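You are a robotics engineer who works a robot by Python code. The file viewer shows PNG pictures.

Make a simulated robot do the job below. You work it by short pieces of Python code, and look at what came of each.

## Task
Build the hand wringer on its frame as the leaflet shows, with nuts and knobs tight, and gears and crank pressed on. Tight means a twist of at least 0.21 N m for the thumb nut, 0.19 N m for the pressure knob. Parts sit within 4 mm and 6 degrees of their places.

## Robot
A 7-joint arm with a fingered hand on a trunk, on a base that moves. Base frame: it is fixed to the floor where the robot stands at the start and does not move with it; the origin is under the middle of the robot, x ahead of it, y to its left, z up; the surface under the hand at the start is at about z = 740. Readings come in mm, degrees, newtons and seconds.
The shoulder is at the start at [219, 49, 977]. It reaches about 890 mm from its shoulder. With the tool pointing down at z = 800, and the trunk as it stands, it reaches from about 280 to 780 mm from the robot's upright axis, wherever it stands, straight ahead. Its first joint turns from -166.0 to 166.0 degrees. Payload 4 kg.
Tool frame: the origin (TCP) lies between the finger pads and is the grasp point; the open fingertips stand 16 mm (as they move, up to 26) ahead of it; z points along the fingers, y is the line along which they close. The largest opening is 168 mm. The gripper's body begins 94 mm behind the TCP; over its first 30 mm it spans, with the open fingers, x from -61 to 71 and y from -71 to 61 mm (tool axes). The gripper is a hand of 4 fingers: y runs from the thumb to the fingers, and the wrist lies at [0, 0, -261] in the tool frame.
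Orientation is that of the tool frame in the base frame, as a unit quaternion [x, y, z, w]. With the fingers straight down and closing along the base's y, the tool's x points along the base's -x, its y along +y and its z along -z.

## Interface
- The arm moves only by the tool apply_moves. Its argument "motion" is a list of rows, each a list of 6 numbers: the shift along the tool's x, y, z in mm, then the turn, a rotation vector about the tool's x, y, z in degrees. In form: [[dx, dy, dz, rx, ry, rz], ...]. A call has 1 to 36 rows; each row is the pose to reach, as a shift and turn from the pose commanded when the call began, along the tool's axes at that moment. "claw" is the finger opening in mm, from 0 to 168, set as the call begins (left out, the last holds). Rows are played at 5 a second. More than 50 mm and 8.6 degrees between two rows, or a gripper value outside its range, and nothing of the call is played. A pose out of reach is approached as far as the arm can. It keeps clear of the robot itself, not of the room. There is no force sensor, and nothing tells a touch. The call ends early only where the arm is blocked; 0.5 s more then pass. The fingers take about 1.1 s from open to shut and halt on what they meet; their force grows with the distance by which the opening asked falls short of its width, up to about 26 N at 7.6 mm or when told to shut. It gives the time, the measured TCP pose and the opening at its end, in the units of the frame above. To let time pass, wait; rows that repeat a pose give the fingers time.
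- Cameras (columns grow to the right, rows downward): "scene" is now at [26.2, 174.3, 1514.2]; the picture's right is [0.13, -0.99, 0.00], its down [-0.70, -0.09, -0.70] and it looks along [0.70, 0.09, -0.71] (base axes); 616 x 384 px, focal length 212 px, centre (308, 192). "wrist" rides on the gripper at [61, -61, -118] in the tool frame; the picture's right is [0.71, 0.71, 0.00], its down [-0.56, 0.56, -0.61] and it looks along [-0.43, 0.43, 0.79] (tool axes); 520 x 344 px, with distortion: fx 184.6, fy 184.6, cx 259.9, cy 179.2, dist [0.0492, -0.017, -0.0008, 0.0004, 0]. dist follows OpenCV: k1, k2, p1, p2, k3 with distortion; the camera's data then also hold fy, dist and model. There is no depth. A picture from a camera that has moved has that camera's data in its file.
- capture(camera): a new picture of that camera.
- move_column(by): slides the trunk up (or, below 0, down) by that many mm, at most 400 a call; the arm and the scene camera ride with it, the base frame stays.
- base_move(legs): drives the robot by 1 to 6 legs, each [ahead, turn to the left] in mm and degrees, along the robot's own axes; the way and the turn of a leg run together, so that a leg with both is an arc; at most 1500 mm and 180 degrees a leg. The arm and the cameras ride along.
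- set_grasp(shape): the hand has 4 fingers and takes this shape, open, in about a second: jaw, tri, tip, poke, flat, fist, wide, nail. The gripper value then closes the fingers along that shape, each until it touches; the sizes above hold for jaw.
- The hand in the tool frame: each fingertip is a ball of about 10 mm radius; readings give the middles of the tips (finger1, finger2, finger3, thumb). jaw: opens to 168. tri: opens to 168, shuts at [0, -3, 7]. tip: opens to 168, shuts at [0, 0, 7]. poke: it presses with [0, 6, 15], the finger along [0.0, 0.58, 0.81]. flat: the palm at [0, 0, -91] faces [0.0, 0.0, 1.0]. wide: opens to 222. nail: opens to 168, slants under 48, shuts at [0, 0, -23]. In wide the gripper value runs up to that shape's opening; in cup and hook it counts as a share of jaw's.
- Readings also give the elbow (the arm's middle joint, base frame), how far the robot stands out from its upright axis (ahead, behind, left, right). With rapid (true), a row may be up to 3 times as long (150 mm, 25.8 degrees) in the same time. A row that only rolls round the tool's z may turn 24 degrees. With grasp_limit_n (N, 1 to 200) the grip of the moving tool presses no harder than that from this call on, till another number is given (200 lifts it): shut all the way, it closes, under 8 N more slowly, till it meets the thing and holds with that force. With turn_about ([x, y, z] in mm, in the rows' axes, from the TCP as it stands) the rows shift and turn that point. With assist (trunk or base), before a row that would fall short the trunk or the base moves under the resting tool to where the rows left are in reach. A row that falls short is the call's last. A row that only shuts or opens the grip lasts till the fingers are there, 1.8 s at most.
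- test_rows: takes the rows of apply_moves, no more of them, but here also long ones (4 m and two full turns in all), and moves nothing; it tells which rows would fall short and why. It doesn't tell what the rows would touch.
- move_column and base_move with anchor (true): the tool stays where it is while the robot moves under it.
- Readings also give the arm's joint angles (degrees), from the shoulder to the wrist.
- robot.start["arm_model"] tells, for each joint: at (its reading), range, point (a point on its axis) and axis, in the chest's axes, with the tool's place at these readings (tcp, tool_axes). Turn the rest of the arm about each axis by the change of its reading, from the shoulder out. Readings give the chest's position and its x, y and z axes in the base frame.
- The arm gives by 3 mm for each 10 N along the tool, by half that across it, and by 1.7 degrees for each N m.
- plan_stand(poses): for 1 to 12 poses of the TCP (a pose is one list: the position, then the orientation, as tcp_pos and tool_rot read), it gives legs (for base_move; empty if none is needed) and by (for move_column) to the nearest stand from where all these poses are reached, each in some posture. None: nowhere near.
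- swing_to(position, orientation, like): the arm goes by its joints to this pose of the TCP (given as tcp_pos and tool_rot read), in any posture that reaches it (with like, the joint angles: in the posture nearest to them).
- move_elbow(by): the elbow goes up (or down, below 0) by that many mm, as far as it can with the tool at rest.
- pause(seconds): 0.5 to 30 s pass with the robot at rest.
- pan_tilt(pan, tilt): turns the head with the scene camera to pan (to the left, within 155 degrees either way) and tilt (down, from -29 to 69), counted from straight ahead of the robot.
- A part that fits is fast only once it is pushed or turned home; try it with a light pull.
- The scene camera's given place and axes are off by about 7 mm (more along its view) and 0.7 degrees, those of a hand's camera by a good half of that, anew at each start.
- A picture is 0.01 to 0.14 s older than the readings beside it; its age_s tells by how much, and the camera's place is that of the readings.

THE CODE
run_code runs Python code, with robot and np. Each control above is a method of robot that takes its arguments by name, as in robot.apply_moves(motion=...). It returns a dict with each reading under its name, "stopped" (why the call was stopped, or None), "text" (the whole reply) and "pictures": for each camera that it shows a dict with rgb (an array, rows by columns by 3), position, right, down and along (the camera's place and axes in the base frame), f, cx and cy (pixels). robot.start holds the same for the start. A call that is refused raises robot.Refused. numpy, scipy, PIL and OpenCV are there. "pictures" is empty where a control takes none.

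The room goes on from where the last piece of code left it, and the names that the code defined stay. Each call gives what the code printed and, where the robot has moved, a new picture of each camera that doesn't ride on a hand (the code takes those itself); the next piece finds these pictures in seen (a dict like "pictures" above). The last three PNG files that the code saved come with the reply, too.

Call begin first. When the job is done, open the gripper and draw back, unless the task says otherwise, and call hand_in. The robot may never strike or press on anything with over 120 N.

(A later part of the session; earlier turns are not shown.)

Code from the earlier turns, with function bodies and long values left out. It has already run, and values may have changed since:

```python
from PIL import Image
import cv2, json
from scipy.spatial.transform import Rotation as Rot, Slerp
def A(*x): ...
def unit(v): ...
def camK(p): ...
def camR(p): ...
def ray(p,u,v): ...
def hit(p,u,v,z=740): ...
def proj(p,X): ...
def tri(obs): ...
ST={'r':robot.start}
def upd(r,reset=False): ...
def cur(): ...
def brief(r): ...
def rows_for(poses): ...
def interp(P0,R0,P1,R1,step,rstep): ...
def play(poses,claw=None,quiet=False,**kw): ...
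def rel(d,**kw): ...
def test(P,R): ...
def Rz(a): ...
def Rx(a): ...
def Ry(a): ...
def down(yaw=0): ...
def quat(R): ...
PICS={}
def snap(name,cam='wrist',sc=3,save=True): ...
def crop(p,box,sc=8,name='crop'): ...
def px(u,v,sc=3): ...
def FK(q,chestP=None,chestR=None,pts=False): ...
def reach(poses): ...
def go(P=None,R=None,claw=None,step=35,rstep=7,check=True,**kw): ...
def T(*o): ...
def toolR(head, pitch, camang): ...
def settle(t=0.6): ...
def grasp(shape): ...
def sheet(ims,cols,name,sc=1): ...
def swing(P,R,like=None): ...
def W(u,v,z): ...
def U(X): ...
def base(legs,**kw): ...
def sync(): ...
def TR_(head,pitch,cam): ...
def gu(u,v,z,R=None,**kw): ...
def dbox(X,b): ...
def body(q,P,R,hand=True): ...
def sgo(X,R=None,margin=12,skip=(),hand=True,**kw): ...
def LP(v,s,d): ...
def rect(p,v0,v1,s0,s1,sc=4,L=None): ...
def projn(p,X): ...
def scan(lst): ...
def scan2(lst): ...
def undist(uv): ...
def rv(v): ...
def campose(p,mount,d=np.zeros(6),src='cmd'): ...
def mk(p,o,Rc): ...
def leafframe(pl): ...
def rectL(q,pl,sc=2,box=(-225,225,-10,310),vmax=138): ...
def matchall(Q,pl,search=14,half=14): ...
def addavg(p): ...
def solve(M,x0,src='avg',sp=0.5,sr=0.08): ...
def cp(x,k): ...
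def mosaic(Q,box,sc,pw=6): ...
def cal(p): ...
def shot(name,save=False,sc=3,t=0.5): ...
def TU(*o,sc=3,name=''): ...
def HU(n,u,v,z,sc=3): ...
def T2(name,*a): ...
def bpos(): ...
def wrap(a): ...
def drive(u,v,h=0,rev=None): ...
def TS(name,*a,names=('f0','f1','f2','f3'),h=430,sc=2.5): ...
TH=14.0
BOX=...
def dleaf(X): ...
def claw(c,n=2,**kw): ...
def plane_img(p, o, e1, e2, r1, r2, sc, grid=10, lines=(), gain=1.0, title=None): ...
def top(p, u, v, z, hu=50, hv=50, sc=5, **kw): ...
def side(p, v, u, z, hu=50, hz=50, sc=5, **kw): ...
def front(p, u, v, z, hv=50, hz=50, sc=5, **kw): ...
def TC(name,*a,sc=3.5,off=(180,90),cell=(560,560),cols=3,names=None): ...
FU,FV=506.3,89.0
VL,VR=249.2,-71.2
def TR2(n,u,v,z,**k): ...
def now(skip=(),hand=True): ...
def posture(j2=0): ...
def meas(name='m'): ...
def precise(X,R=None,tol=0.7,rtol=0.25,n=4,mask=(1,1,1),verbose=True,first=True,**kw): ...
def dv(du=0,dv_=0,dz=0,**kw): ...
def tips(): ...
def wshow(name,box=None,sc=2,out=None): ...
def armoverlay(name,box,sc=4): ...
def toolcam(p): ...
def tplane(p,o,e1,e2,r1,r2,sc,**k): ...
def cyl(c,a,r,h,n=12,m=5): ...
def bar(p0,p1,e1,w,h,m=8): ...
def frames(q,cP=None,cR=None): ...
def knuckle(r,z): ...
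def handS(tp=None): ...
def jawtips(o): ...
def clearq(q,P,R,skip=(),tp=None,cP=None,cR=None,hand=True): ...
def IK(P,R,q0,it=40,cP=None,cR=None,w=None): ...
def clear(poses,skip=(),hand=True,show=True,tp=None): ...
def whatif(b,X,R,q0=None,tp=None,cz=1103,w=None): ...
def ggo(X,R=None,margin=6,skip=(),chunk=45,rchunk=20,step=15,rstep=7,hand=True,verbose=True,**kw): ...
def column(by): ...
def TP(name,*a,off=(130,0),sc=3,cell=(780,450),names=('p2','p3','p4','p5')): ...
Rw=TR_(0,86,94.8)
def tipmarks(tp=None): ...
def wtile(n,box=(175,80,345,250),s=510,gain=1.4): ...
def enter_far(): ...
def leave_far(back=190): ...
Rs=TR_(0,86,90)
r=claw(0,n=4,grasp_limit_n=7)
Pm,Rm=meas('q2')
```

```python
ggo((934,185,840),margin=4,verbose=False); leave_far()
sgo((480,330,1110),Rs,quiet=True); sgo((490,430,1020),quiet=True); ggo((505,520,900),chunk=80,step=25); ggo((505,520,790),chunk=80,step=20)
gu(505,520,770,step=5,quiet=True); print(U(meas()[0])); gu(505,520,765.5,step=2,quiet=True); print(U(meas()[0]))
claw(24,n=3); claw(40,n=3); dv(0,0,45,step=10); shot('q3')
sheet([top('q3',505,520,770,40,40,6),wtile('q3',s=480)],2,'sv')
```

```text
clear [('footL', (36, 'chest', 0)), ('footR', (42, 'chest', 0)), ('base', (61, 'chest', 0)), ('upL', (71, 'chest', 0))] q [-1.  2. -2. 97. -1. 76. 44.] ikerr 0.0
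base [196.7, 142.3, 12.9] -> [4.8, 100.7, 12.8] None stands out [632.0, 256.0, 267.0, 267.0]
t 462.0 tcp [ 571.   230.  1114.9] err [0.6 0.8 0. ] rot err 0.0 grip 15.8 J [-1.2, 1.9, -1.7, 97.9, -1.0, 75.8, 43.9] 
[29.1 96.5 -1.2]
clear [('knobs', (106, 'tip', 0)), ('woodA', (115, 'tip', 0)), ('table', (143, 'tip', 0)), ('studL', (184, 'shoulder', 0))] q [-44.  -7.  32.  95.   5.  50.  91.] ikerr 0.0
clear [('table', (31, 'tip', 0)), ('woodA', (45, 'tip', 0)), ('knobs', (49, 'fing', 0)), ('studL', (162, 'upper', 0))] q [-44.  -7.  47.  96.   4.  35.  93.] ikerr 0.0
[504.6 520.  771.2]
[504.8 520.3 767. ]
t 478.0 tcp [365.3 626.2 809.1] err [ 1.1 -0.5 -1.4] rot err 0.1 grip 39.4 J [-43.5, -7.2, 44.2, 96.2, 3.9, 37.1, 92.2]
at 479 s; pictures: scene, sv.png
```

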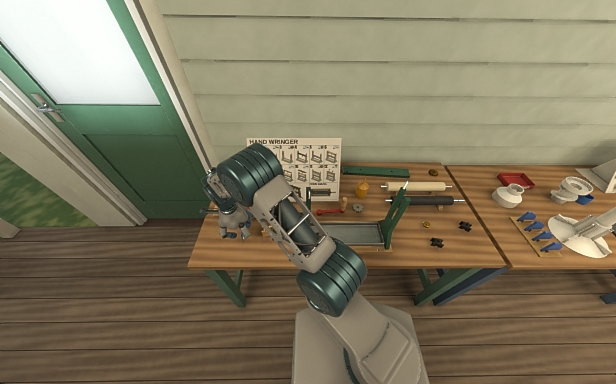

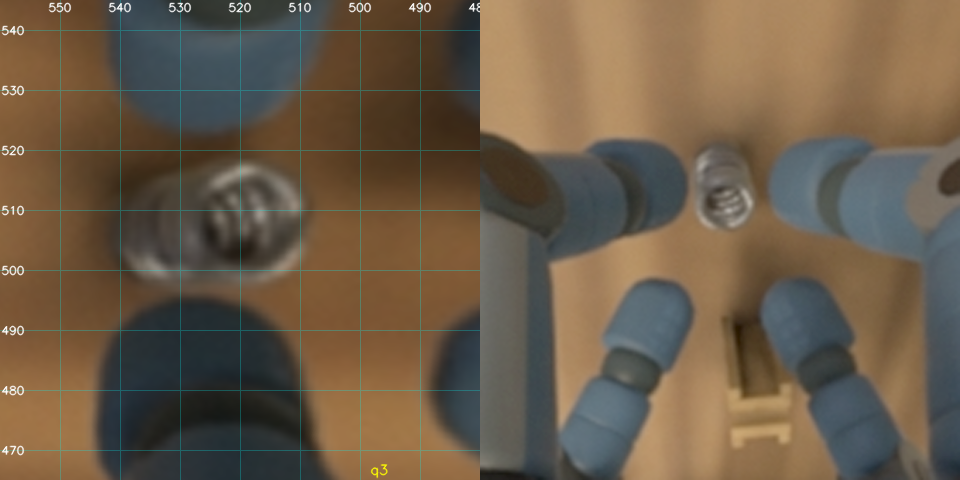

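```python
BOX['springA']=((497,508,740),(519,530,771))
def enter_far(ub=230):
    sgo((600,80,1115),TR_(0,82,90),quiet=True); posture(0)
    u0,v0,h0=bpos(); assert abs(v0+np.sin(np.radians(h0))*(ub-u0)-89)<15
    base([[(ub-u0)*.7,0]]); u0,v0,h0=bpos(); base([[ub-u0,0]]); sync(); print(np.round(bpos(),1)); now()
    ggo((890,70,1075),TR_(0,82,90),verbose=False); ggo((925,60,1000),TR_(0,86,90),verbose=False); ggo((932,70,870),TR_(0,87,90))
sgo((490,450,1000),TR_(0,88,90),quiet=True); sgo((470,360,1110),quiet=True); claw(50)
enter_far(238)
Rb=TR_(0,86,79)
ggo((934,107,815),Rb,verbose=False); Pm,Rm=precise((941.5,107.3,795),Rb); now()
sheet([top('m',943,107,764.5,45,45,7,gain=1.5,lines=tipmarks()),wtile('m',s=630)],2,'sv')
```

```text
like [  1.   0.  -3. 100.  -1.  76.  44.] 0.1
t 485.5 tcp [ 561.1  223.  1113.9] err [-1.7  0.2 -1.1] rot err 0.3 grip 48.9 J [0.2, 0.9, -3.4, 99.7, -1.4, 75.8, 43.9] 
base [4.9, 100.7, 12.8] -> [145.6, 135.1, 13.3] None stands out [632.0, 264.0, 267.0, 267.0]
base [145.6, 135.1, 13.3] -> [202.6, 145.4, 13.4] None stands out [629.0, 260.0, 267.0, 267.0]
t 488.8 tcp [ 759.6  275.6 1115.9] err [ 0.1  0.8 -0.6] rot err 0.3 grip 48.9 J [0.0, 0.9, -4.0, 100.1, -1.3, 76.0, 44.1] 
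[231.8  92.1  -0.6]
clear [('footL', (24, 'chest', 0)), ('footR', (27, 'chest', 0)), ('base', (58, 'chest', 0)), ('upL', (59, 'chest', 0))] q [  0.   1.  -4. 100.  -2.  76.  44.] ikerr 0.0
clear [('wall', (17, 'fing', 0)), ('leaf', (22, 'lobe', 0)), ('footL', (24, 'chest', 0)), ('footR', (27, 'chest', 0))] q [ 0.  1. 43. 83. -0. 51. 43.] ikerr 0.0
at [942.1 107.6 794.5] err [ 0.6  0.3 -0.5] rot [-0.06, -0.04, 0.21] iters 0 cmd off [0. 0. 0.]
clear [('wall', (3, 'fing', 0)), ('footL', (24, 'chest', 0)), ('footR', (27, 'chest', 0)), ('rib1', (33, 'tip', 0))] q [-4.  2. 54. 81.  0. 41. 57.] ikerr 0.0
at 501 s; pictures: scene, sv.png
```

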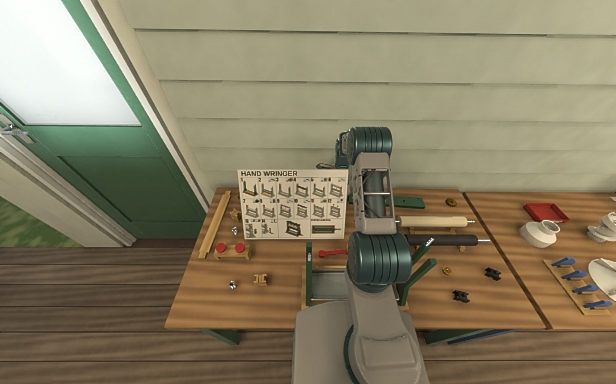

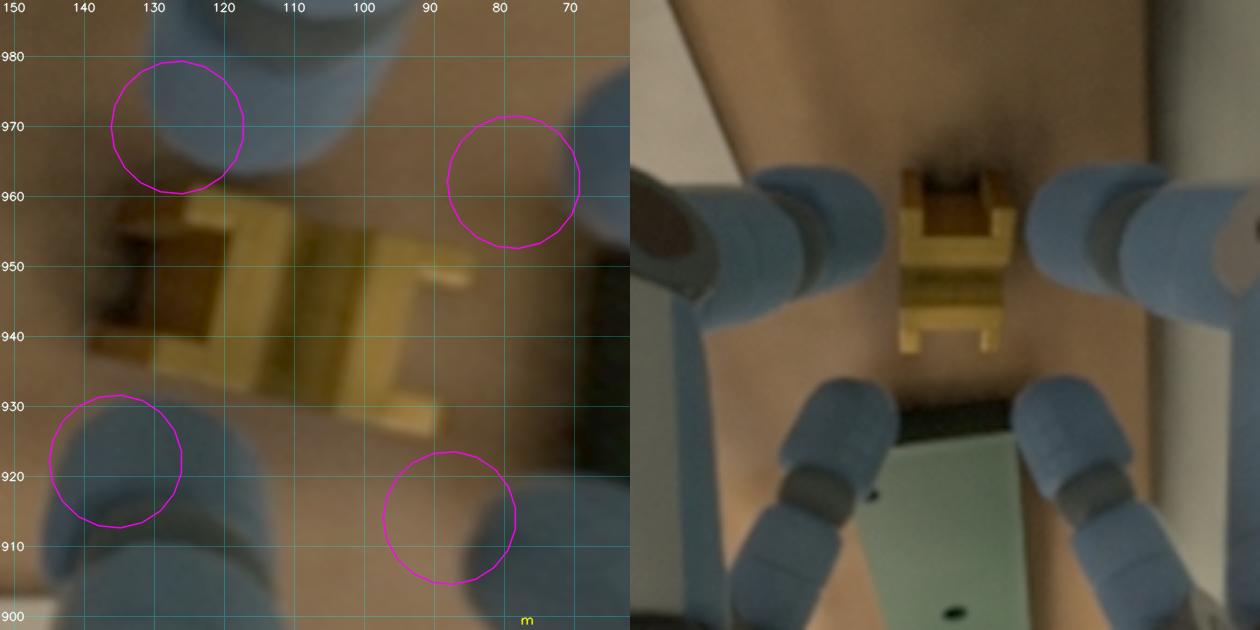

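```python
dv(0.7,0,-14,step=5,quiet=True); print(U(meas('q0')[0]),ST['r']['fingertips']); dv(0,0,-15,step=5,quiet=True); print(U(meas('q0')[0]),ST['r']['fingertips']); now(('table','stand'))
r=claw(0,n=4,grasp_limit_n=16); print(r['grip_width'],r['fingertips']); Pm,Rm=meas('q1'); print(U(Pm))
dv(-4,0,25,step=6,quiet=True); Pm,Rm=meas('q2'); print(U(Pm),ST['r']['grip_width'],ST['r']['fingertips'])
sheet([wtile(n) for n in('q0','q1','q2')],3,'sv')
```

```text
[943.2 107.4 781.8] [[34.2, -0.1, 6.4], [0.7, 35.2, 6.9], [-33.9, 0.6, 6.4], [-0.4, -34.3, 6.3]]
[942.9 106.3 766. ] [[34.2, -0.1, 6.4], [0.7, 35.2, 6.9], [-33.9, 0.6, 6.4], [-0.4, -34.3, 6.3]]
clear [('wall', (2, 'fing', 0)), ('leaf', (14, 'fore', 0)), ('rib1', (16, 'fing', 0)), ('footL', (24, 'chest', 0))] q [-4.  2. 58. 79.  0. 39. 57.] ikerr 0.0
39.9 [[29.6, 0.3, 6.1], [0.2, 26.8, 6.1], [-29.1, 0.4, 5.9], [0.3, -26.2, 5.9]]
[943.2 106.4 766.1]
[939.3 107.6 790.8] 40.2 [[29.6, 0.3, 6.1], [0.2, 26.8, 6.1], [-29.1, 0.4, 5.9], [-0.1, -26.5, 5.9]]
at 508 s; pictures: scene, sv.png
```

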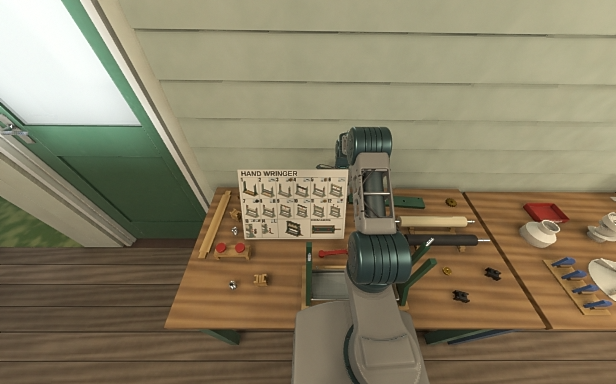

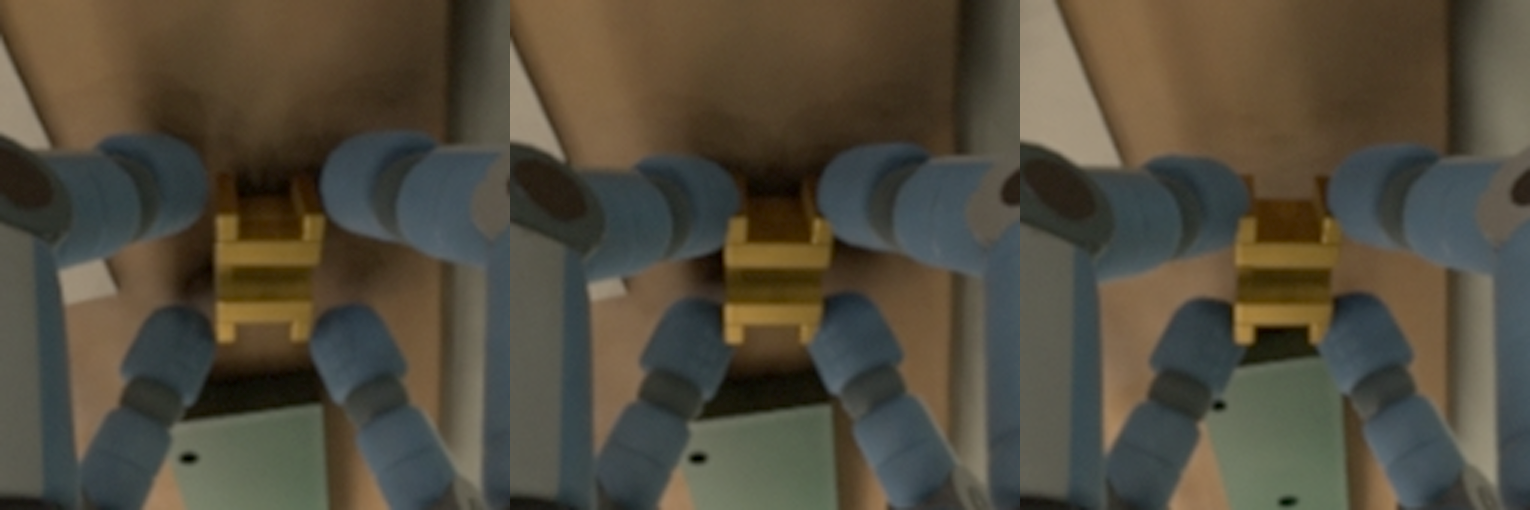

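```python
ggo((934,100,840),margin=4,verbose=False); leave_far(200)
def Hshape(L=20.75,Wd=14,c=13.4,g=8.6):  # x along the long axis, y across
    return np.array([(L,Wd),(L,g),(c,g),(c,-g),(L,-g),(L,-Wd),(-L,-Wd),(-L,-g),(-c,-g),(-c,g),(-L,g),(-L,Wd),(L,Wd)])
def blockwire(h,**k):
    H=Hshape(**k); Ls=[np.c_[H,np.full(len(H),h)],np.c_[H[:6],np.zeros(6)],np.c_[H[6:12],np.zeros(6)]]
    Ls+=[np.array([(x,y,0),(x,y,h)]) for x,y in H[:12]]
    return Ls
def place(Ls,R,t): return [np.asarray(L,float)@R.T+t for L in Ls]
def overlay(n,sets,box=(200,110,320,230),sc=7,gain=1.4,alpha=.6):
    p=PICS[n] if isinstance(n,str) else n
    im=cv2.resize(p['rgb'][box[1]:box[3],box[0]:box[2]],None,fx=sc,fy=sc,interpolation=cv2.INTER_CUBIC); im=(255*(im/255.)**(1/gain)).astype(np.uint8); ov=im.copy()
    for Ls,col in sets:
        for L in Ls:
            L=np.asarray(L,float); L=np.concatenate([np.linspace(a,b,6) for a,b in zip(L[:-1],L[1:])])
            uv=(projn(p,L@Rz(TH).T)-box[:2]+.5)*sc-.5; cv2.polylines(ov,[(uv*8).astype(np.int32)],False,col,1,cv2.LINE_AA,3)
    return cv2.addWeighted(im,1-alpha,ov,alpha,0)
sheet([overlay('q1',[(place(blockwire(24.5),Rz(90-13),A(943.3,107.0,740)),(0,255,255))]),top('q1',943,107,764.5,30,30,14,gain=1.4,grid=5)],2,'sv')
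```

```text
clear [('footL', (24, 'chest', 0)), ('footR', (27, 'chest', 0)), ('base', (58, 'chest', 0)), ('upL', (59, 'chest', 0))] q [ -1.   3.  -5. 101.  -1.  75.  43.] ikerr 0.0
base [202.6, 145.4, 13.4] -> [7.5, 96.6, 13.2] None stands out [622.0, 256.0, 267.0, 267.0]
t 523.3 tcp [ 558.4  222.4 1114.5] err [0.3 0.1 0.4] rot err 0.0 grip 39.6 J [-0.9, 2.7, -4.7, 101.0, -1.2, 75.7, 43.8] 
[30.7 91.9 -0.8]
at 523 s; pictures: scene, sv.png
```

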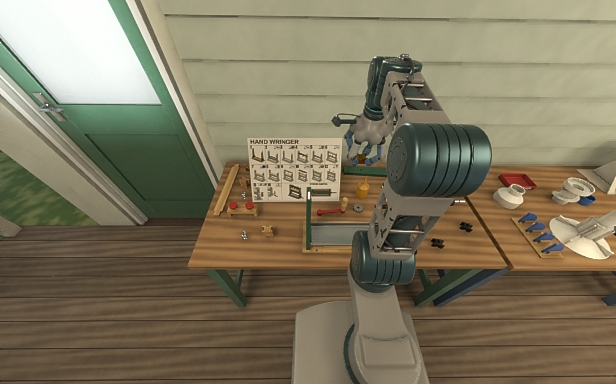

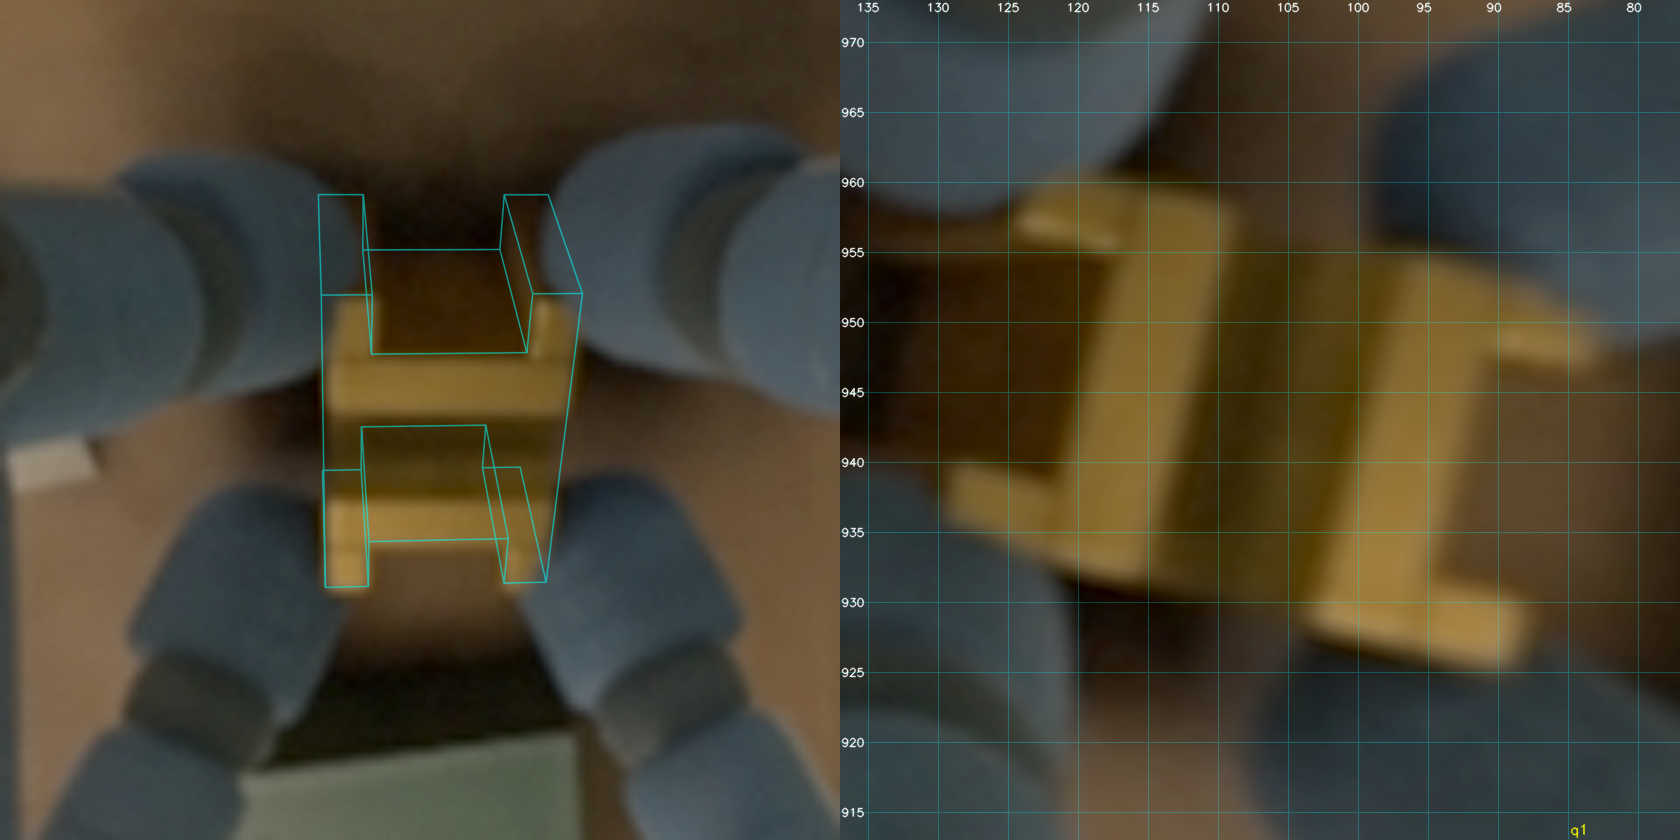

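```python
def toolU(n):
    P,R=PICS[n]['avg']; return U(P),Rz(-TH)@R
HELD={}
def hold(n,Ro,to,wire):
    P,R=toolU(n); HELD.update(R=R.T@Ro,t=R.T@(A(to)-P),wire=wire)
def objpose(n):
    P,R=toolU(n); return R@HELD['R'],P+R@HELD['t']
def toolfor(Ro,to):
    R=Ro@HELD['R'].T; return A(to)-R@HELD['t'],Rz(TH)@R
def boxwire(lo,hi):
    (a,b,c),(d,e,f)=lo,hi
    return [np.array([(a,b,z),(d,b,z),(d,e,z),(a,e,z),(a,b,z)]) for z in(c,f)]+[np.array([(x,y,c),(x,y,f)]) for x in(a,d) for y in(b,e)]
def circ(c,r,ax=2,n=24):
    t=np.linspace(0,2*np.pi,n); L=np.zeros((n,3)); i,j=[k for k in range(3) if k!=ax]; L[:,i]=r*np.cos(t);L[:,j]=r*np.sin(t); return L+A(c)
ZT=1027.5
def postwire(v,du=0,dv_=0,dz=0,zl=980):
    v=v+dv_;u=FU+du; s=21.5 if v<0 else -21.5
    return boxwire((u-29.7,v-8,zl),(u-13.7,v+8,ZT+dz))+boxwire((u+13.7,v-8,zl),(u+29.7,v+8,ZT+dz))+[circ((u+s,v,ZT+dz),3.5),circ((u+s,v,1063+dz),3.5)]
hold('q1',Rz(77),(943.3,107.0,740),blockwire(25.5,c=13.3,g=8.5)); print(HELD['t'])
X,R=toolfor(Rz(180),(FU,VR,1085)); print(X); sgo((520,0,1115),R,quiet=True); sgo(X,R,quiet=True)
X,R=toolfor(Rz(180),(FU,VR,ZT+12)); precise(X,R,step=12)
def both(n,v,**k):
    Ro,to=objpose(n); print('obj',to,'rot',np.degrees(Rot.from_matrix(Ro@Rz(180)).as_rotvec()).round(2).tolist())
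    return overlay(n,[(place(HELD['wire'],Ro,to),(0,255,255)),(postwire(v,**k),(255,0,255))],box=(205,105,315,225))
sheet([both('m',VR),overlay('m',[],box=(205,105,315,225))],2,'sv')
```

```text
[-1.  -1.5 26. ]
[ 506.9  -71.2 1111.1]
at [ 507.2  -71.8 1065.4] err [ 0.2 -0.6 -0.2] rot [0.02, -0.17, -0.16] iters 1 cmd off [-0.6 -1.  -0.3]
obj [ 506.6  -71.8 1039.3] rot [-0.02, -0.17, -0.16]
at 531 s; pictures: scene, sv.png
```

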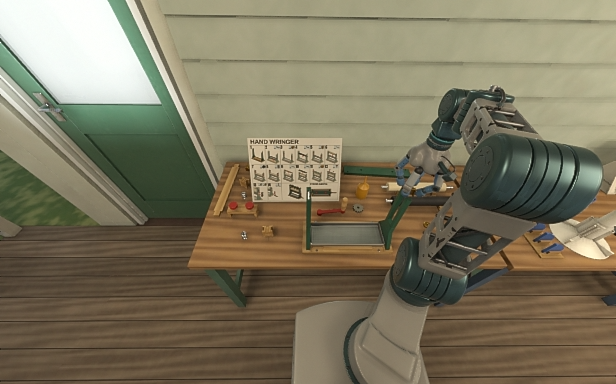

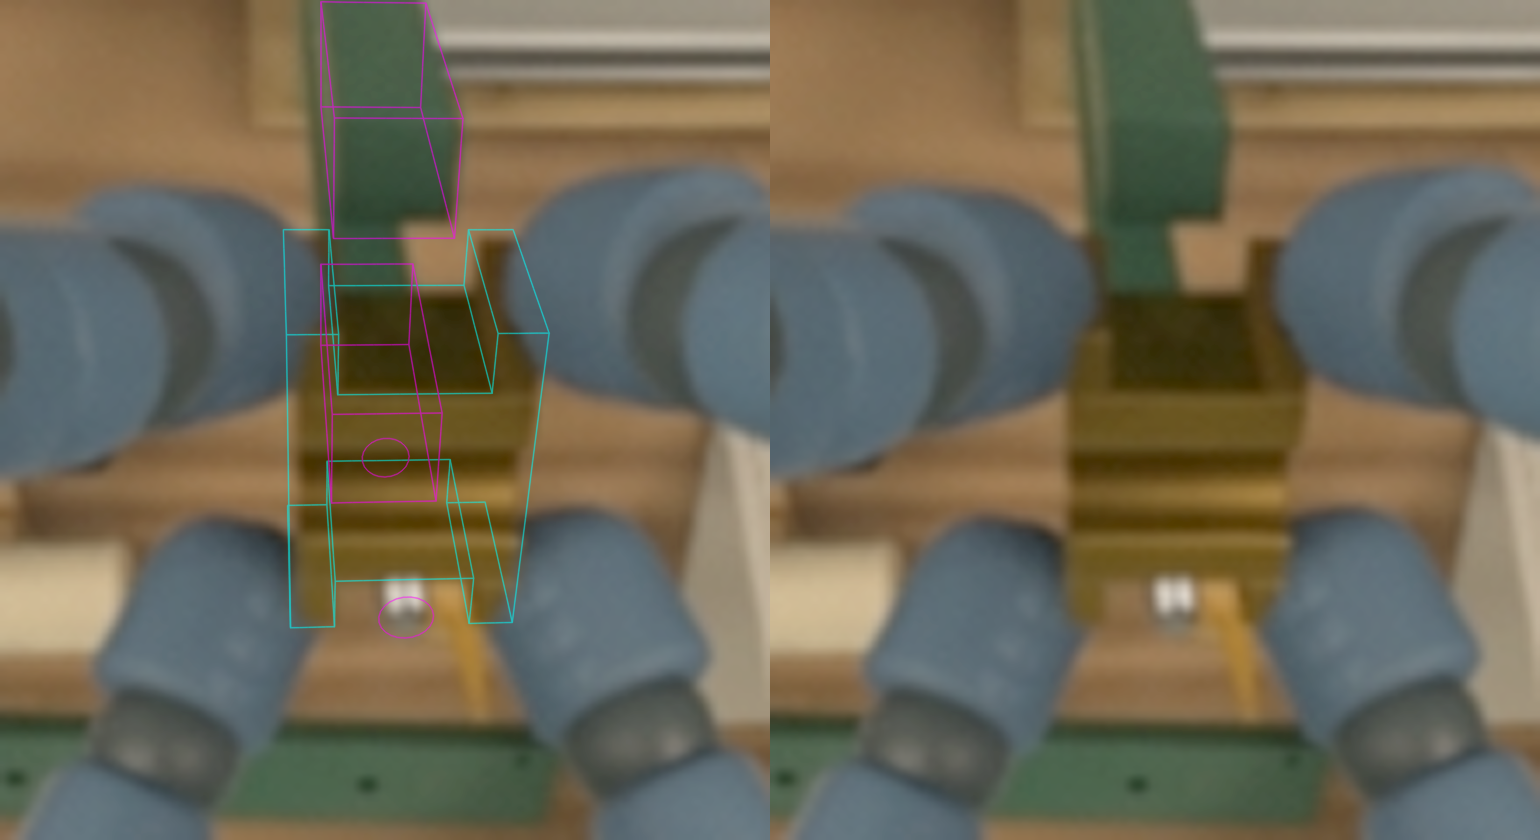

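```python
def heldov(n,box=(240,130,290,200),sc=12,gain=1.6,wire=True):
    Ro,to=objpose(n); return overlay(n,[(place(HELD['wire'],Ro,to),(0,255,255))] if wire else [],box=box,sc=sc,gain=gain,alpha=.4)
sheet([heldov('q1'),heldov('q2'),heldov('m')],3,'sv')
```

```text
at 531 s; pictures: sv.png
```

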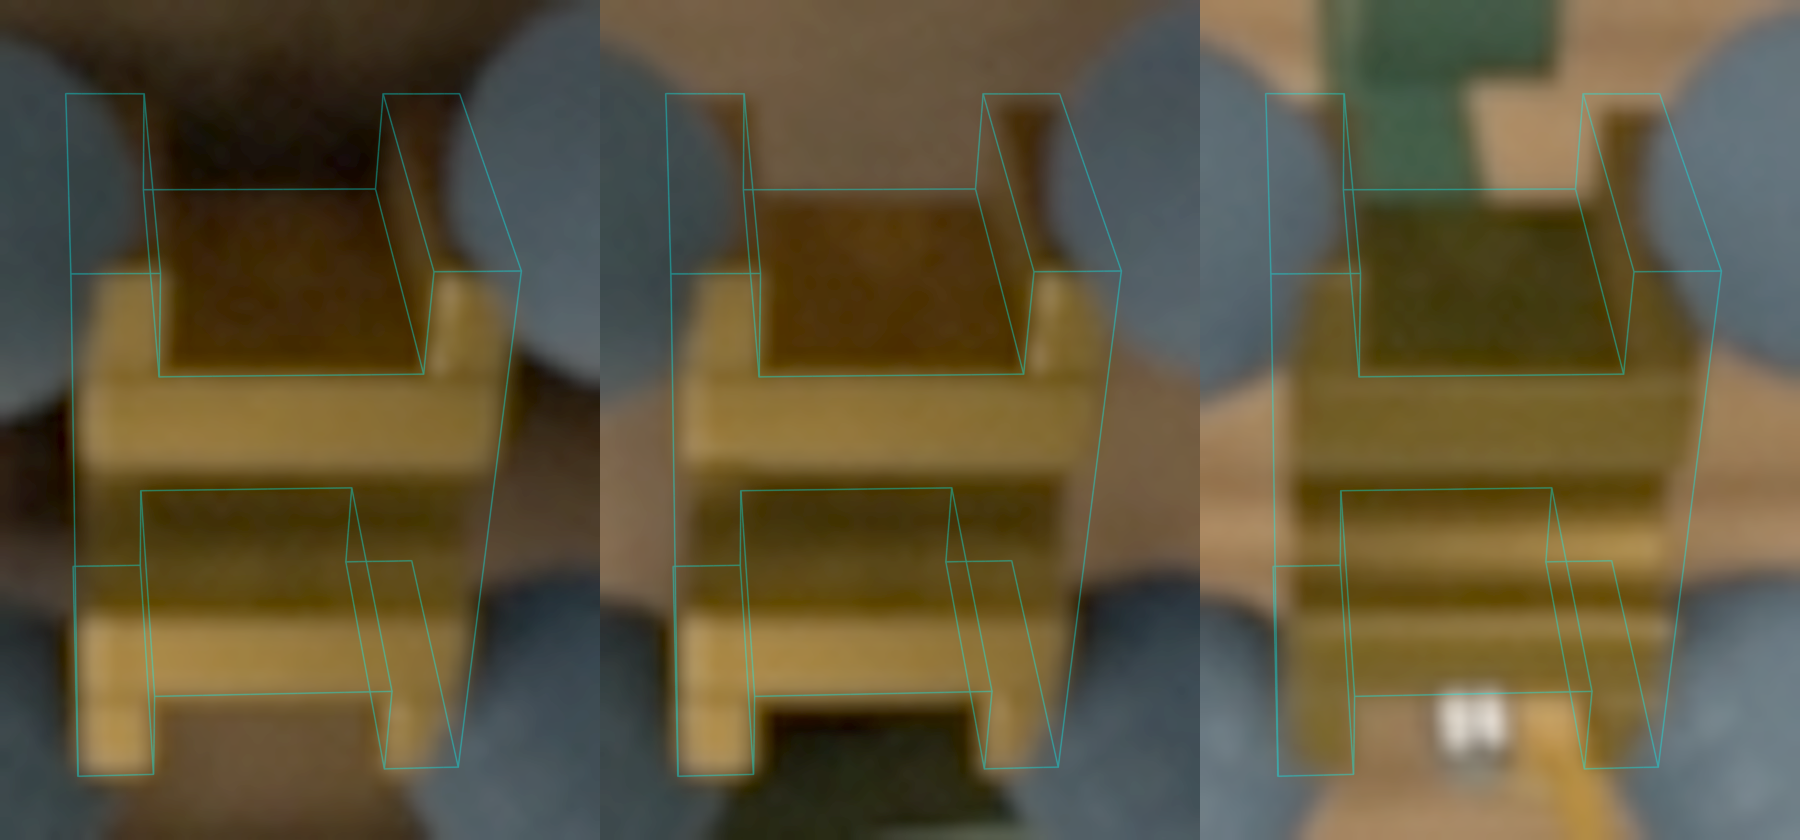

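```python
def step(d,name=None,step=2,v=None):
    dv(*d,step=step,quiet=True,check=False); n=name or 'm'; Pm,Rm=meas(n); print('meas',U(Pm),'meas-cmd',U(Pm-ST['P']),'obj',objpose(n)[1] if HELD else '', 'grip',ST['r']['grip_width']); return Pm
step((0,0,-9),'i0',3); a=both('i0',VR)
step((0,0,-6),'i1',1.5); b=both('i1',VR)
sheet([a,b],2,'sv')
```

```text
meas [ 506.1  -72.2 1056.7] meas-cmd [-0.2 -0.   0.5] obj [ 505.5  -72.2 1030.7] grip 40.1
obj [ 505.5  -72.2 1030.7] rot [-0.02, -0.12, 0.32]
meas [ 506.4  -71.9 1051.2] meas-cmd [0.1 0.2 0.9] obj [ 505.8  -72.  1025.1] grip 40.1
obj [ 505.8  -72.  1025.1] rot [-0.01, -0.12, 0.28]
at 534 s; pictures: scene, sv.png
```

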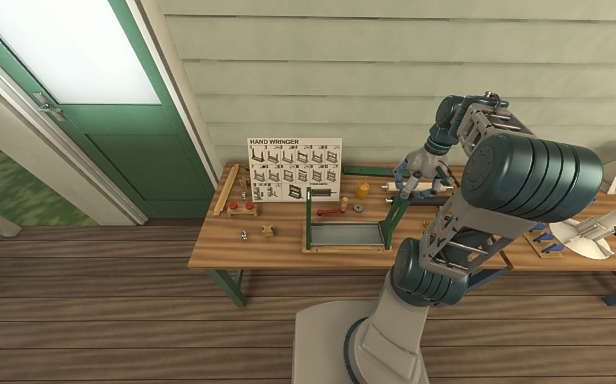

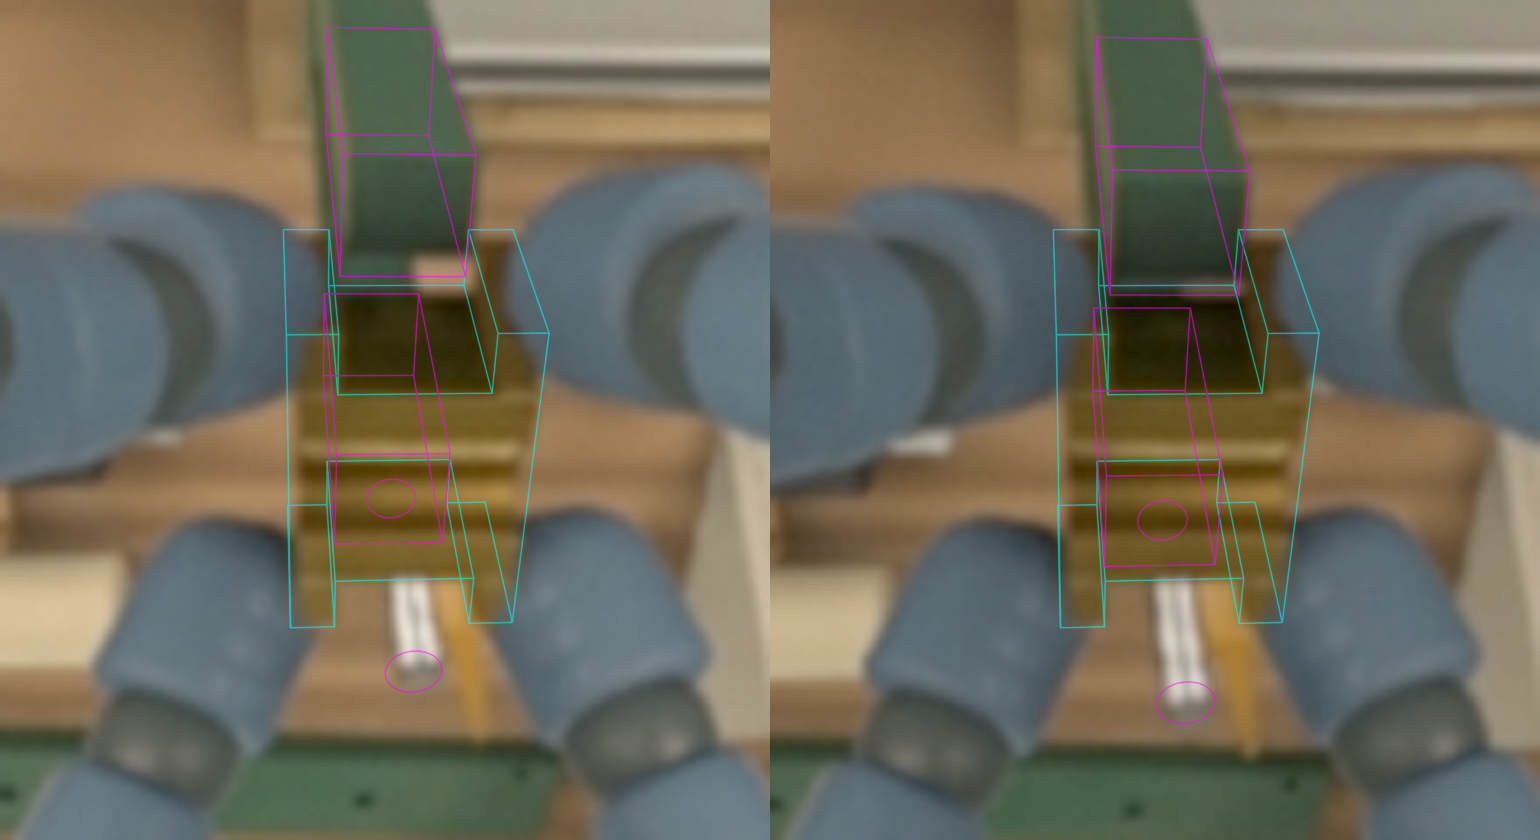

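```python
step((0.3,0.2,-4),'i2',1.5)
P=step((0,0,-5),'i3',1.5); a=both('i3',VR)
if U(P-ST['P'])[2]<2.2:
    P=step((0,0,-15),'i4',3); b=both('i4',VR)
else: b=a
sheet([a,b],2,'sv')
```

```text
meas [ 506.1  -70.3 1046.7] meas-cmd [-0.5  1.7  0.5] obj [ 505.5  -70.3 1020.6] grip 40.1
meas [ 506.3  -72.2 1043.6] meas-cmd [-0.3 -0.2  2.4] obj [ 505.7  -72.2 1017.6] grip 40.1
obj [ 505.7  -72.2 1017.6] rot [0.01, -0.13, 0.29]
at 538 s; pictures: scene, sv.png
```

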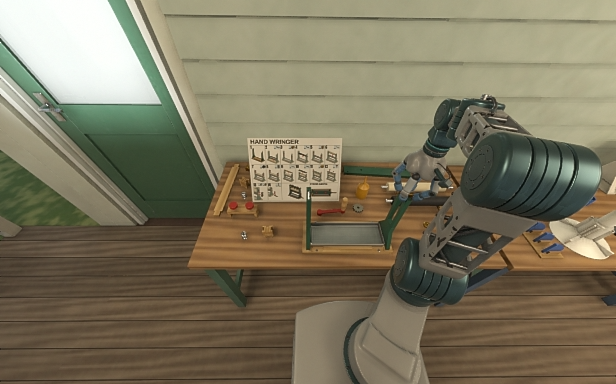

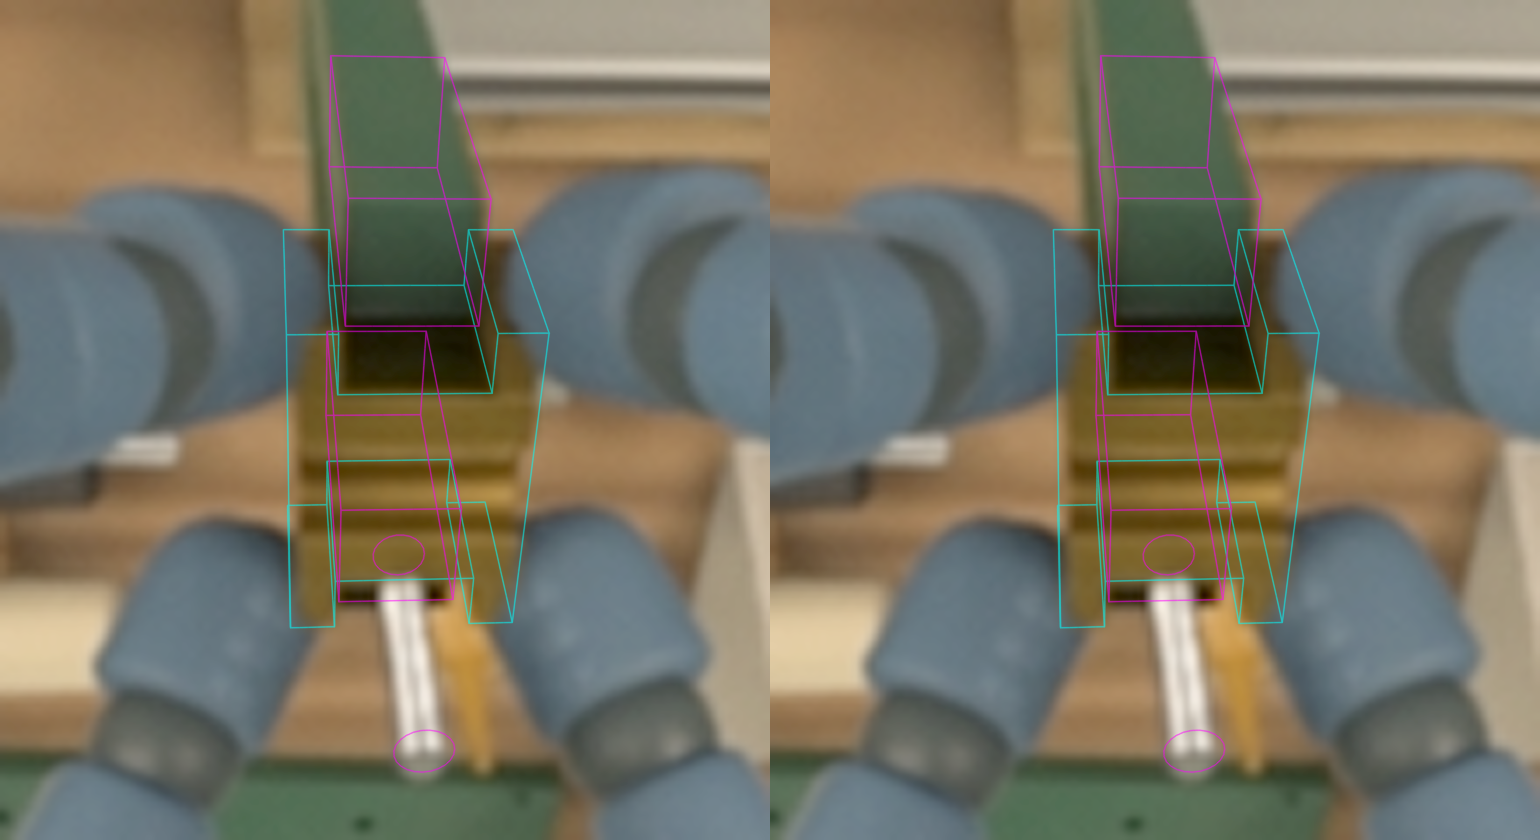

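```python
for d in (-8,-15,-18,-15):
    P=step((0,0,d),'i4',4)
    if U(P-ST['P'])[2]>3: break
now(('upR',))
sheet([both('i4',VR,zl=900),wtile('i4',(130,60,390,344),s=770)[:840]],2,'sv')
```

```text
meas [ 506.6  -71.6 1034.6] meas-cmd [-0.   0.3  1.3] obj [ 505.9  -71.7 1008.5] grip 40.2
meas [ 506.1  -71.9 1018.8] meas-cmd [-0.5  0.1  0.5] obj [505.4 -71.9 992.7] grip 40.1
meas [ 507.7  -71.2 1002.3] meas-cmd [1.1 0.8 2.1] obj [507.  -71.3 976.3] grip 40.4
meas [506.3 -71.2 986.7] meas-cmd [-0.3  0.8  1.5] obj [505.7 -71.2 960.7] grip 40.4
clear [('studR', (13, 'palm', 0)), ('footR', (139, 'tip', 0)), ('crankh', (185, 'tip', 0)), ('table', (190, 'chest', 0))] q [ 34. -16.  -1. 122.  -7.  60. -60.] ikerr 0.0
obj [505.7 -71.2 960.7] rot [-0.06, -0.03, 0.09]
at 545 s; pictures: scene, sv.png
```

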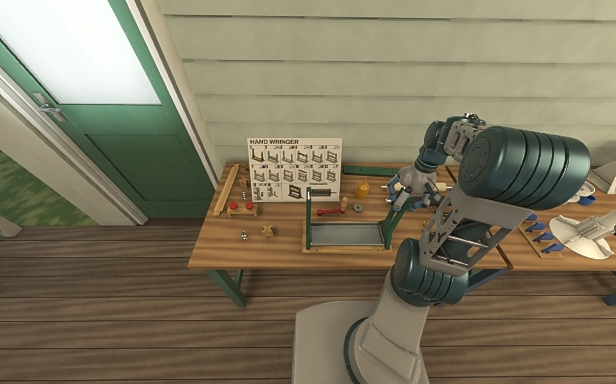

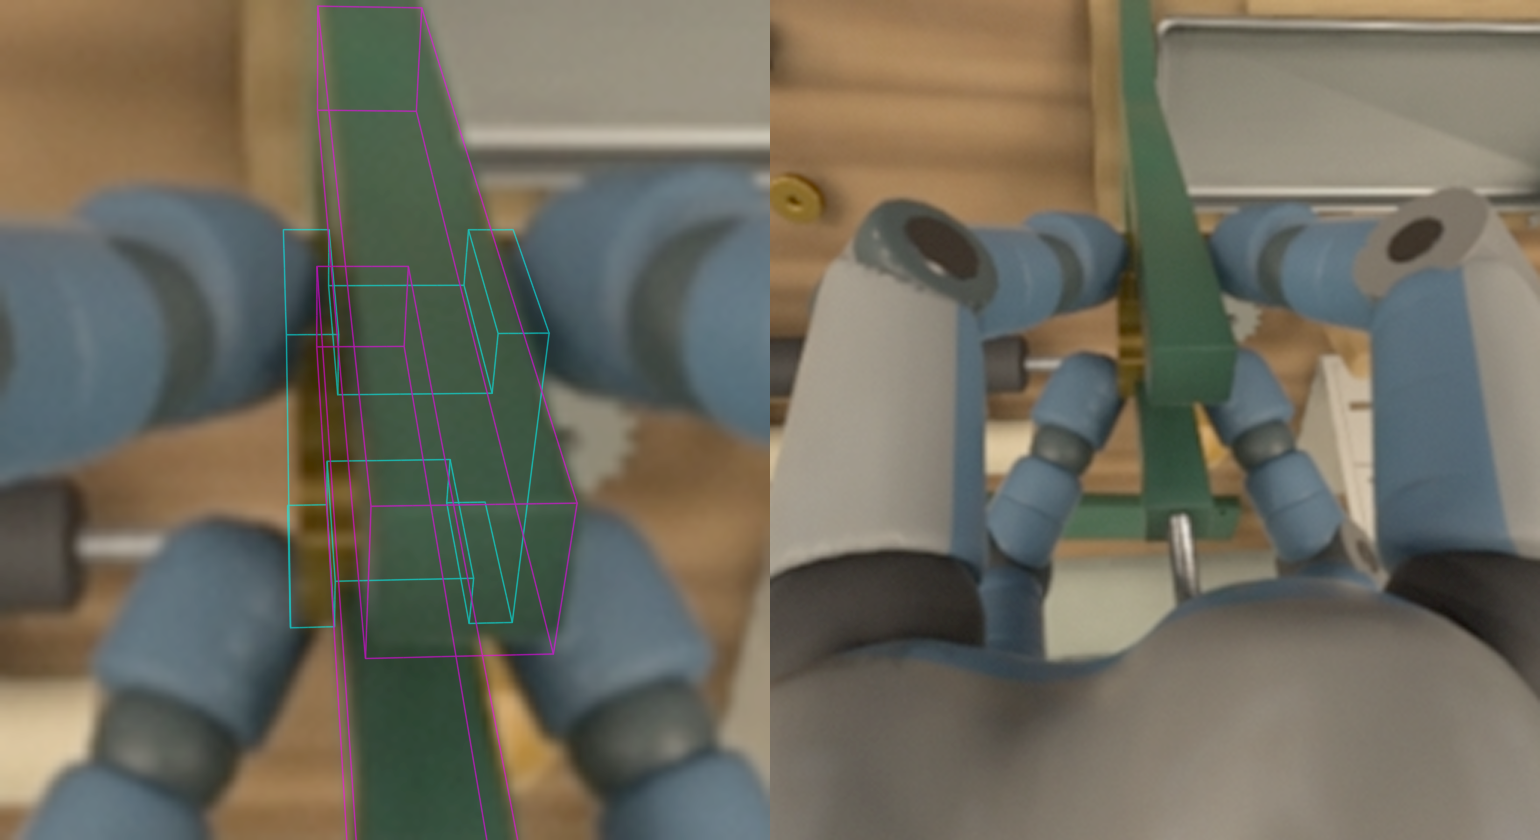

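```python
step((0,0,-6),'i4',3)
claw(60,n=4); settle(1.0); HELD.clear()
dv(0,0,130,step=20,quiet=True); claw(4)
sgo((500,30,1115),TR_(0,90,180),quiet=True); sgo((470,60,1040),TR_(-60,70,180),quiet=True)
ggo((490,10,960),TR_(-80,55,180),chunk=60); shot('j0')
sheet([side('j0',VR+13,FU,890,55,45,7),wtile('j0',(150,0,370,180),s=770)[:630]],2,'sv')
```

```text
meas [506.7 -70.8 980.5] meas-cmd [0.1 1.2 1.3] obj [506.1 -70.8 954.5] grip 40.4
clear [('upR', (51, 'tip', 0)), ('studR', (66, 'fing', 0)), ('upL', (74, 'cam', 0)), ('studL', (79, 'cam', 0))] q [-22.   7.  -1. 146.  42.  31.  26.] ikerr 0.0
at 560 s; pictures: scene, sv.png
```

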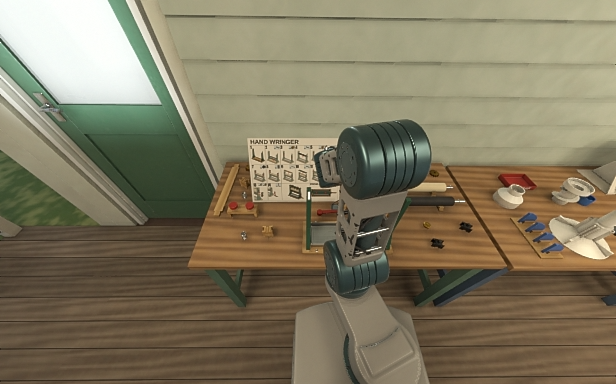

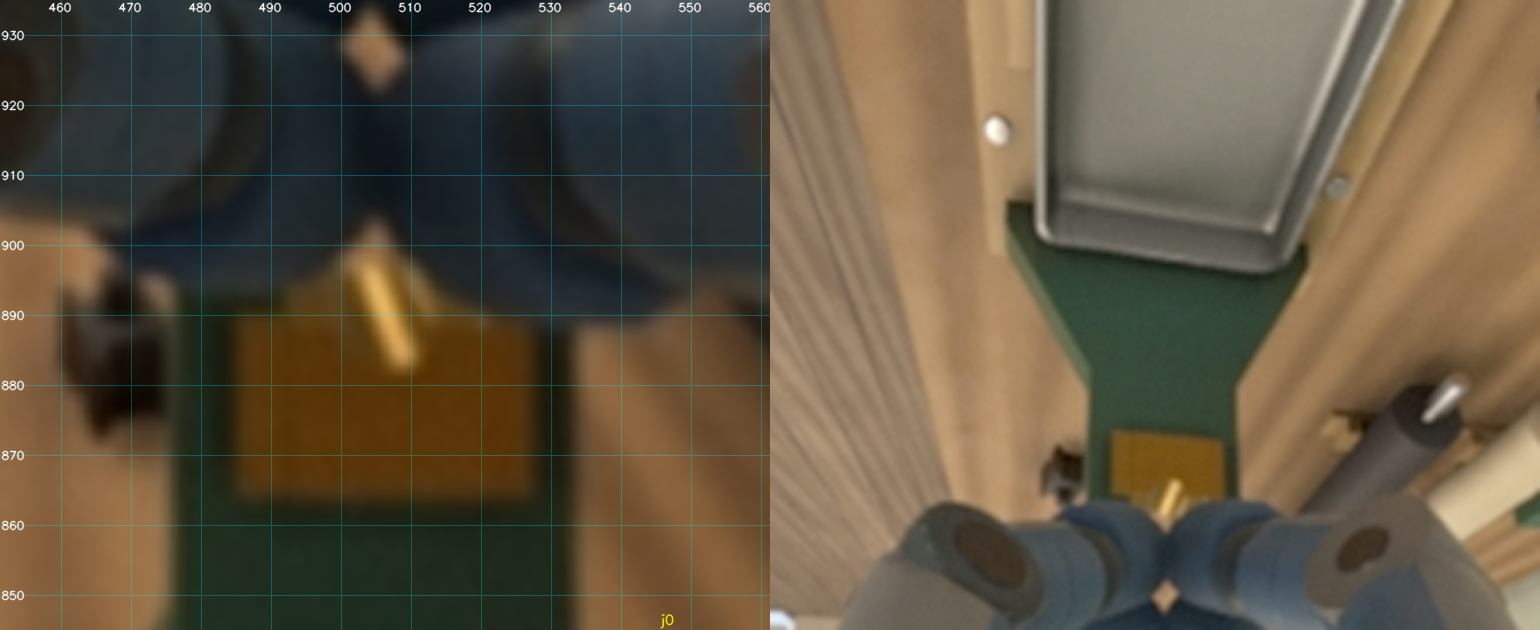

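```python
ggo((470,60,1040),TR_(-60,70,180),chunk=60,verbose=False); sgo((460,90,1120),TR_(0,90,180),quiet=True); posture(0)
def legs(L):
    r=base(L); sync(); print('stand',np.round(bpos(),1))
u0,v0,h0=bpos()
legs([[0,90-h0],[1130-v0,0]])
u0,v0,h0=bpos()
legs([[0,180-h0]]); robot.pan_tilt(pan=150,tilt=50)
```

```text
like [ -1.   0. -26. 119.   1.  88. -46.] 0.2
t 565.4 tcp [ 425.3  198.3 1120.6] err [ 0.7 -0.3  0.6] rot err 0.2 grip 4.2 J [0.3, -1.6, -26.4, 118.7, 0.9, 87.7, -45.5] 
base [7.6, 96.6, 13.2] -> [-308.0, 1088.8, 108.5] None stands out [488.0, 259.0, 267.0, 267.0]
t 575.0 tcp [-449.6 1491.  1119.7] err [ 0.2  0.3 -0.3] rot err 0.0 grip 4.2 J [0.3, -1.4, -26.4, 118.7, 0.4, 87.6, -45.1] 
stand [ -35.5 1130.8   94.5]
base [-308.0, 1088.6, 108.5] -> [-312.3, 1083.0, -167.0] None stands out [489.0, 255.0, 267.0, 267.0]
t 579.7 tcp [-729.4  984.2 1119.1] err [-0.1 -0.7 -0.1] rot err 0.0 grip 4.2 J [0.1, -1.6, -26.0, 118.6, 0.8, 87.4, -45.1] 
stand [ -41.  1126.4 -181. ]
at 582 s; pictures: scene
```

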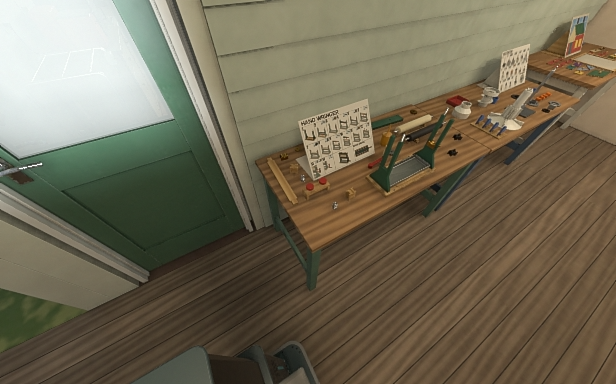

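```python
p=seen['scene']
for q_ in[(252,231),(150,280),(312,290),(276,226)]: print(U(hit(p,*q_,0)))
u0,v0,h0=bpos(); legs([[-(590-u0),0]])
u0,v0,h0=bpos(); legs([[0,wrap(-90-h0)]]); robot.pan_tilt(pan=0,tilt=48)
u0,v0,h0=bpos(); legs([[v0-1020,0]])
```

```text
[1082.3  859.5    0. ]
[1087.2 1625.5    0. ]
[434.  677.7   0. ]
[1022.2  668.7    0. ]
base [-312.3, 1083.0, -167.0] -> [314.6, 1226.2, -167.6] None stands out [490.0, 255.0, 267.0, 267.0]
t 586.4 tcp [-104.7 1127.6 1118.3] err [-0.5 -0.3 -1. ] rot err 0.1 grip 4.2 J [0.1, -1.6, -26.2, 118.8, 0.8, 87.5, -45.0] 
stand [ 601.5 1113.7 -181.6]
base [314.2, 1226.1, -167.6] -> [314.8, 1222.8, -76.6] None stands out [490.0, 257.0, 267.0, 267.0]
t 591.0 tcp [ 420.1  805.6 1118.3] err [-0.3 -0.6  0.6] rot err 0.0 grip 4.2 J [0.1, -1.6, -26.1, 118.9, 0.8, 87.2, -45.0] 
stand [ 601.3 1110.3  -90.6]
base [314.8, 1222.8, -76.6] -> [337.5, 1139.2, -76.3] None stands out [489.0, 258.0, 267.0, 267.0]
t 595.8 tcp [ 439.4  720.4 1118.4] err [-0.9 -0.5 -0.2] rot err 0.1 grip 4.2 J [0.0, -1.6, -25.9, 118.6, 0.8, 87.3, -44.9] 
stand [ 603.1 1023.9  -90.3]
at 596 s; pictures: scene
```

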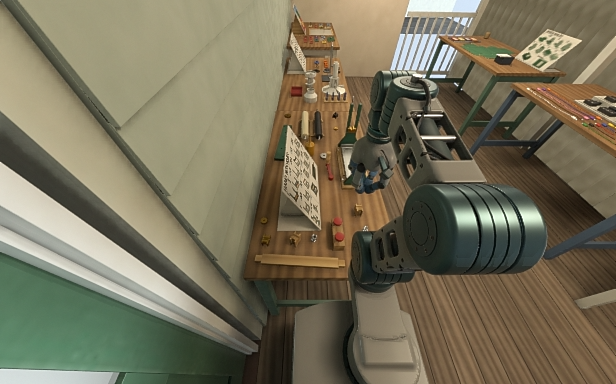

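```python
BOX['bar']=((610,625,740),(970,690,762))
sgo((640,640,1000),TR_(-90,80,180),quiet=True); claw(120)
ggo((660,640,900),TR_(-90,75,180),chunk=80,step=30); shot('u0')
ggo((780,650,880),chunk=80,step=30); shot('u1')
ggo((890,650,880),chunk=80,step=30); shot('u2')
sheet([wtile(n,(100,0,420,260),s=640) for n in('u0','u1','u2')],3,'sv')
```

```text
clear [('knobs', (84, 'tip', 0)), ('leaf', (90, 'tip', 0)), ('bar', (109, 'tip', 0)), ('table', (131, 'tip', 0))] q [  59. -112.    7.  137.   13.   26.    1.] ikerr 0.0
clear [('leaf', (77, 'fing', 0)), ('bar', (91, 'tip', 0)), ('knobs', (95, 'tip', 0)), ('table', (113, 'tip', 0))] q [  43. -114.   20.  124.   16.   31.   17.] ikerr 0.0
clear [('wall', (50, 'fing', 0)), ('leaf', (77, 'fing', 0)), ('bar', (90, 'tip', 0)), ('table', (112, 'tip', 0))] q [  31. -109.   31.  105.   19.   39.   21.] ikerr 0.0
at 608 s; pictures: scene, sv.png
```

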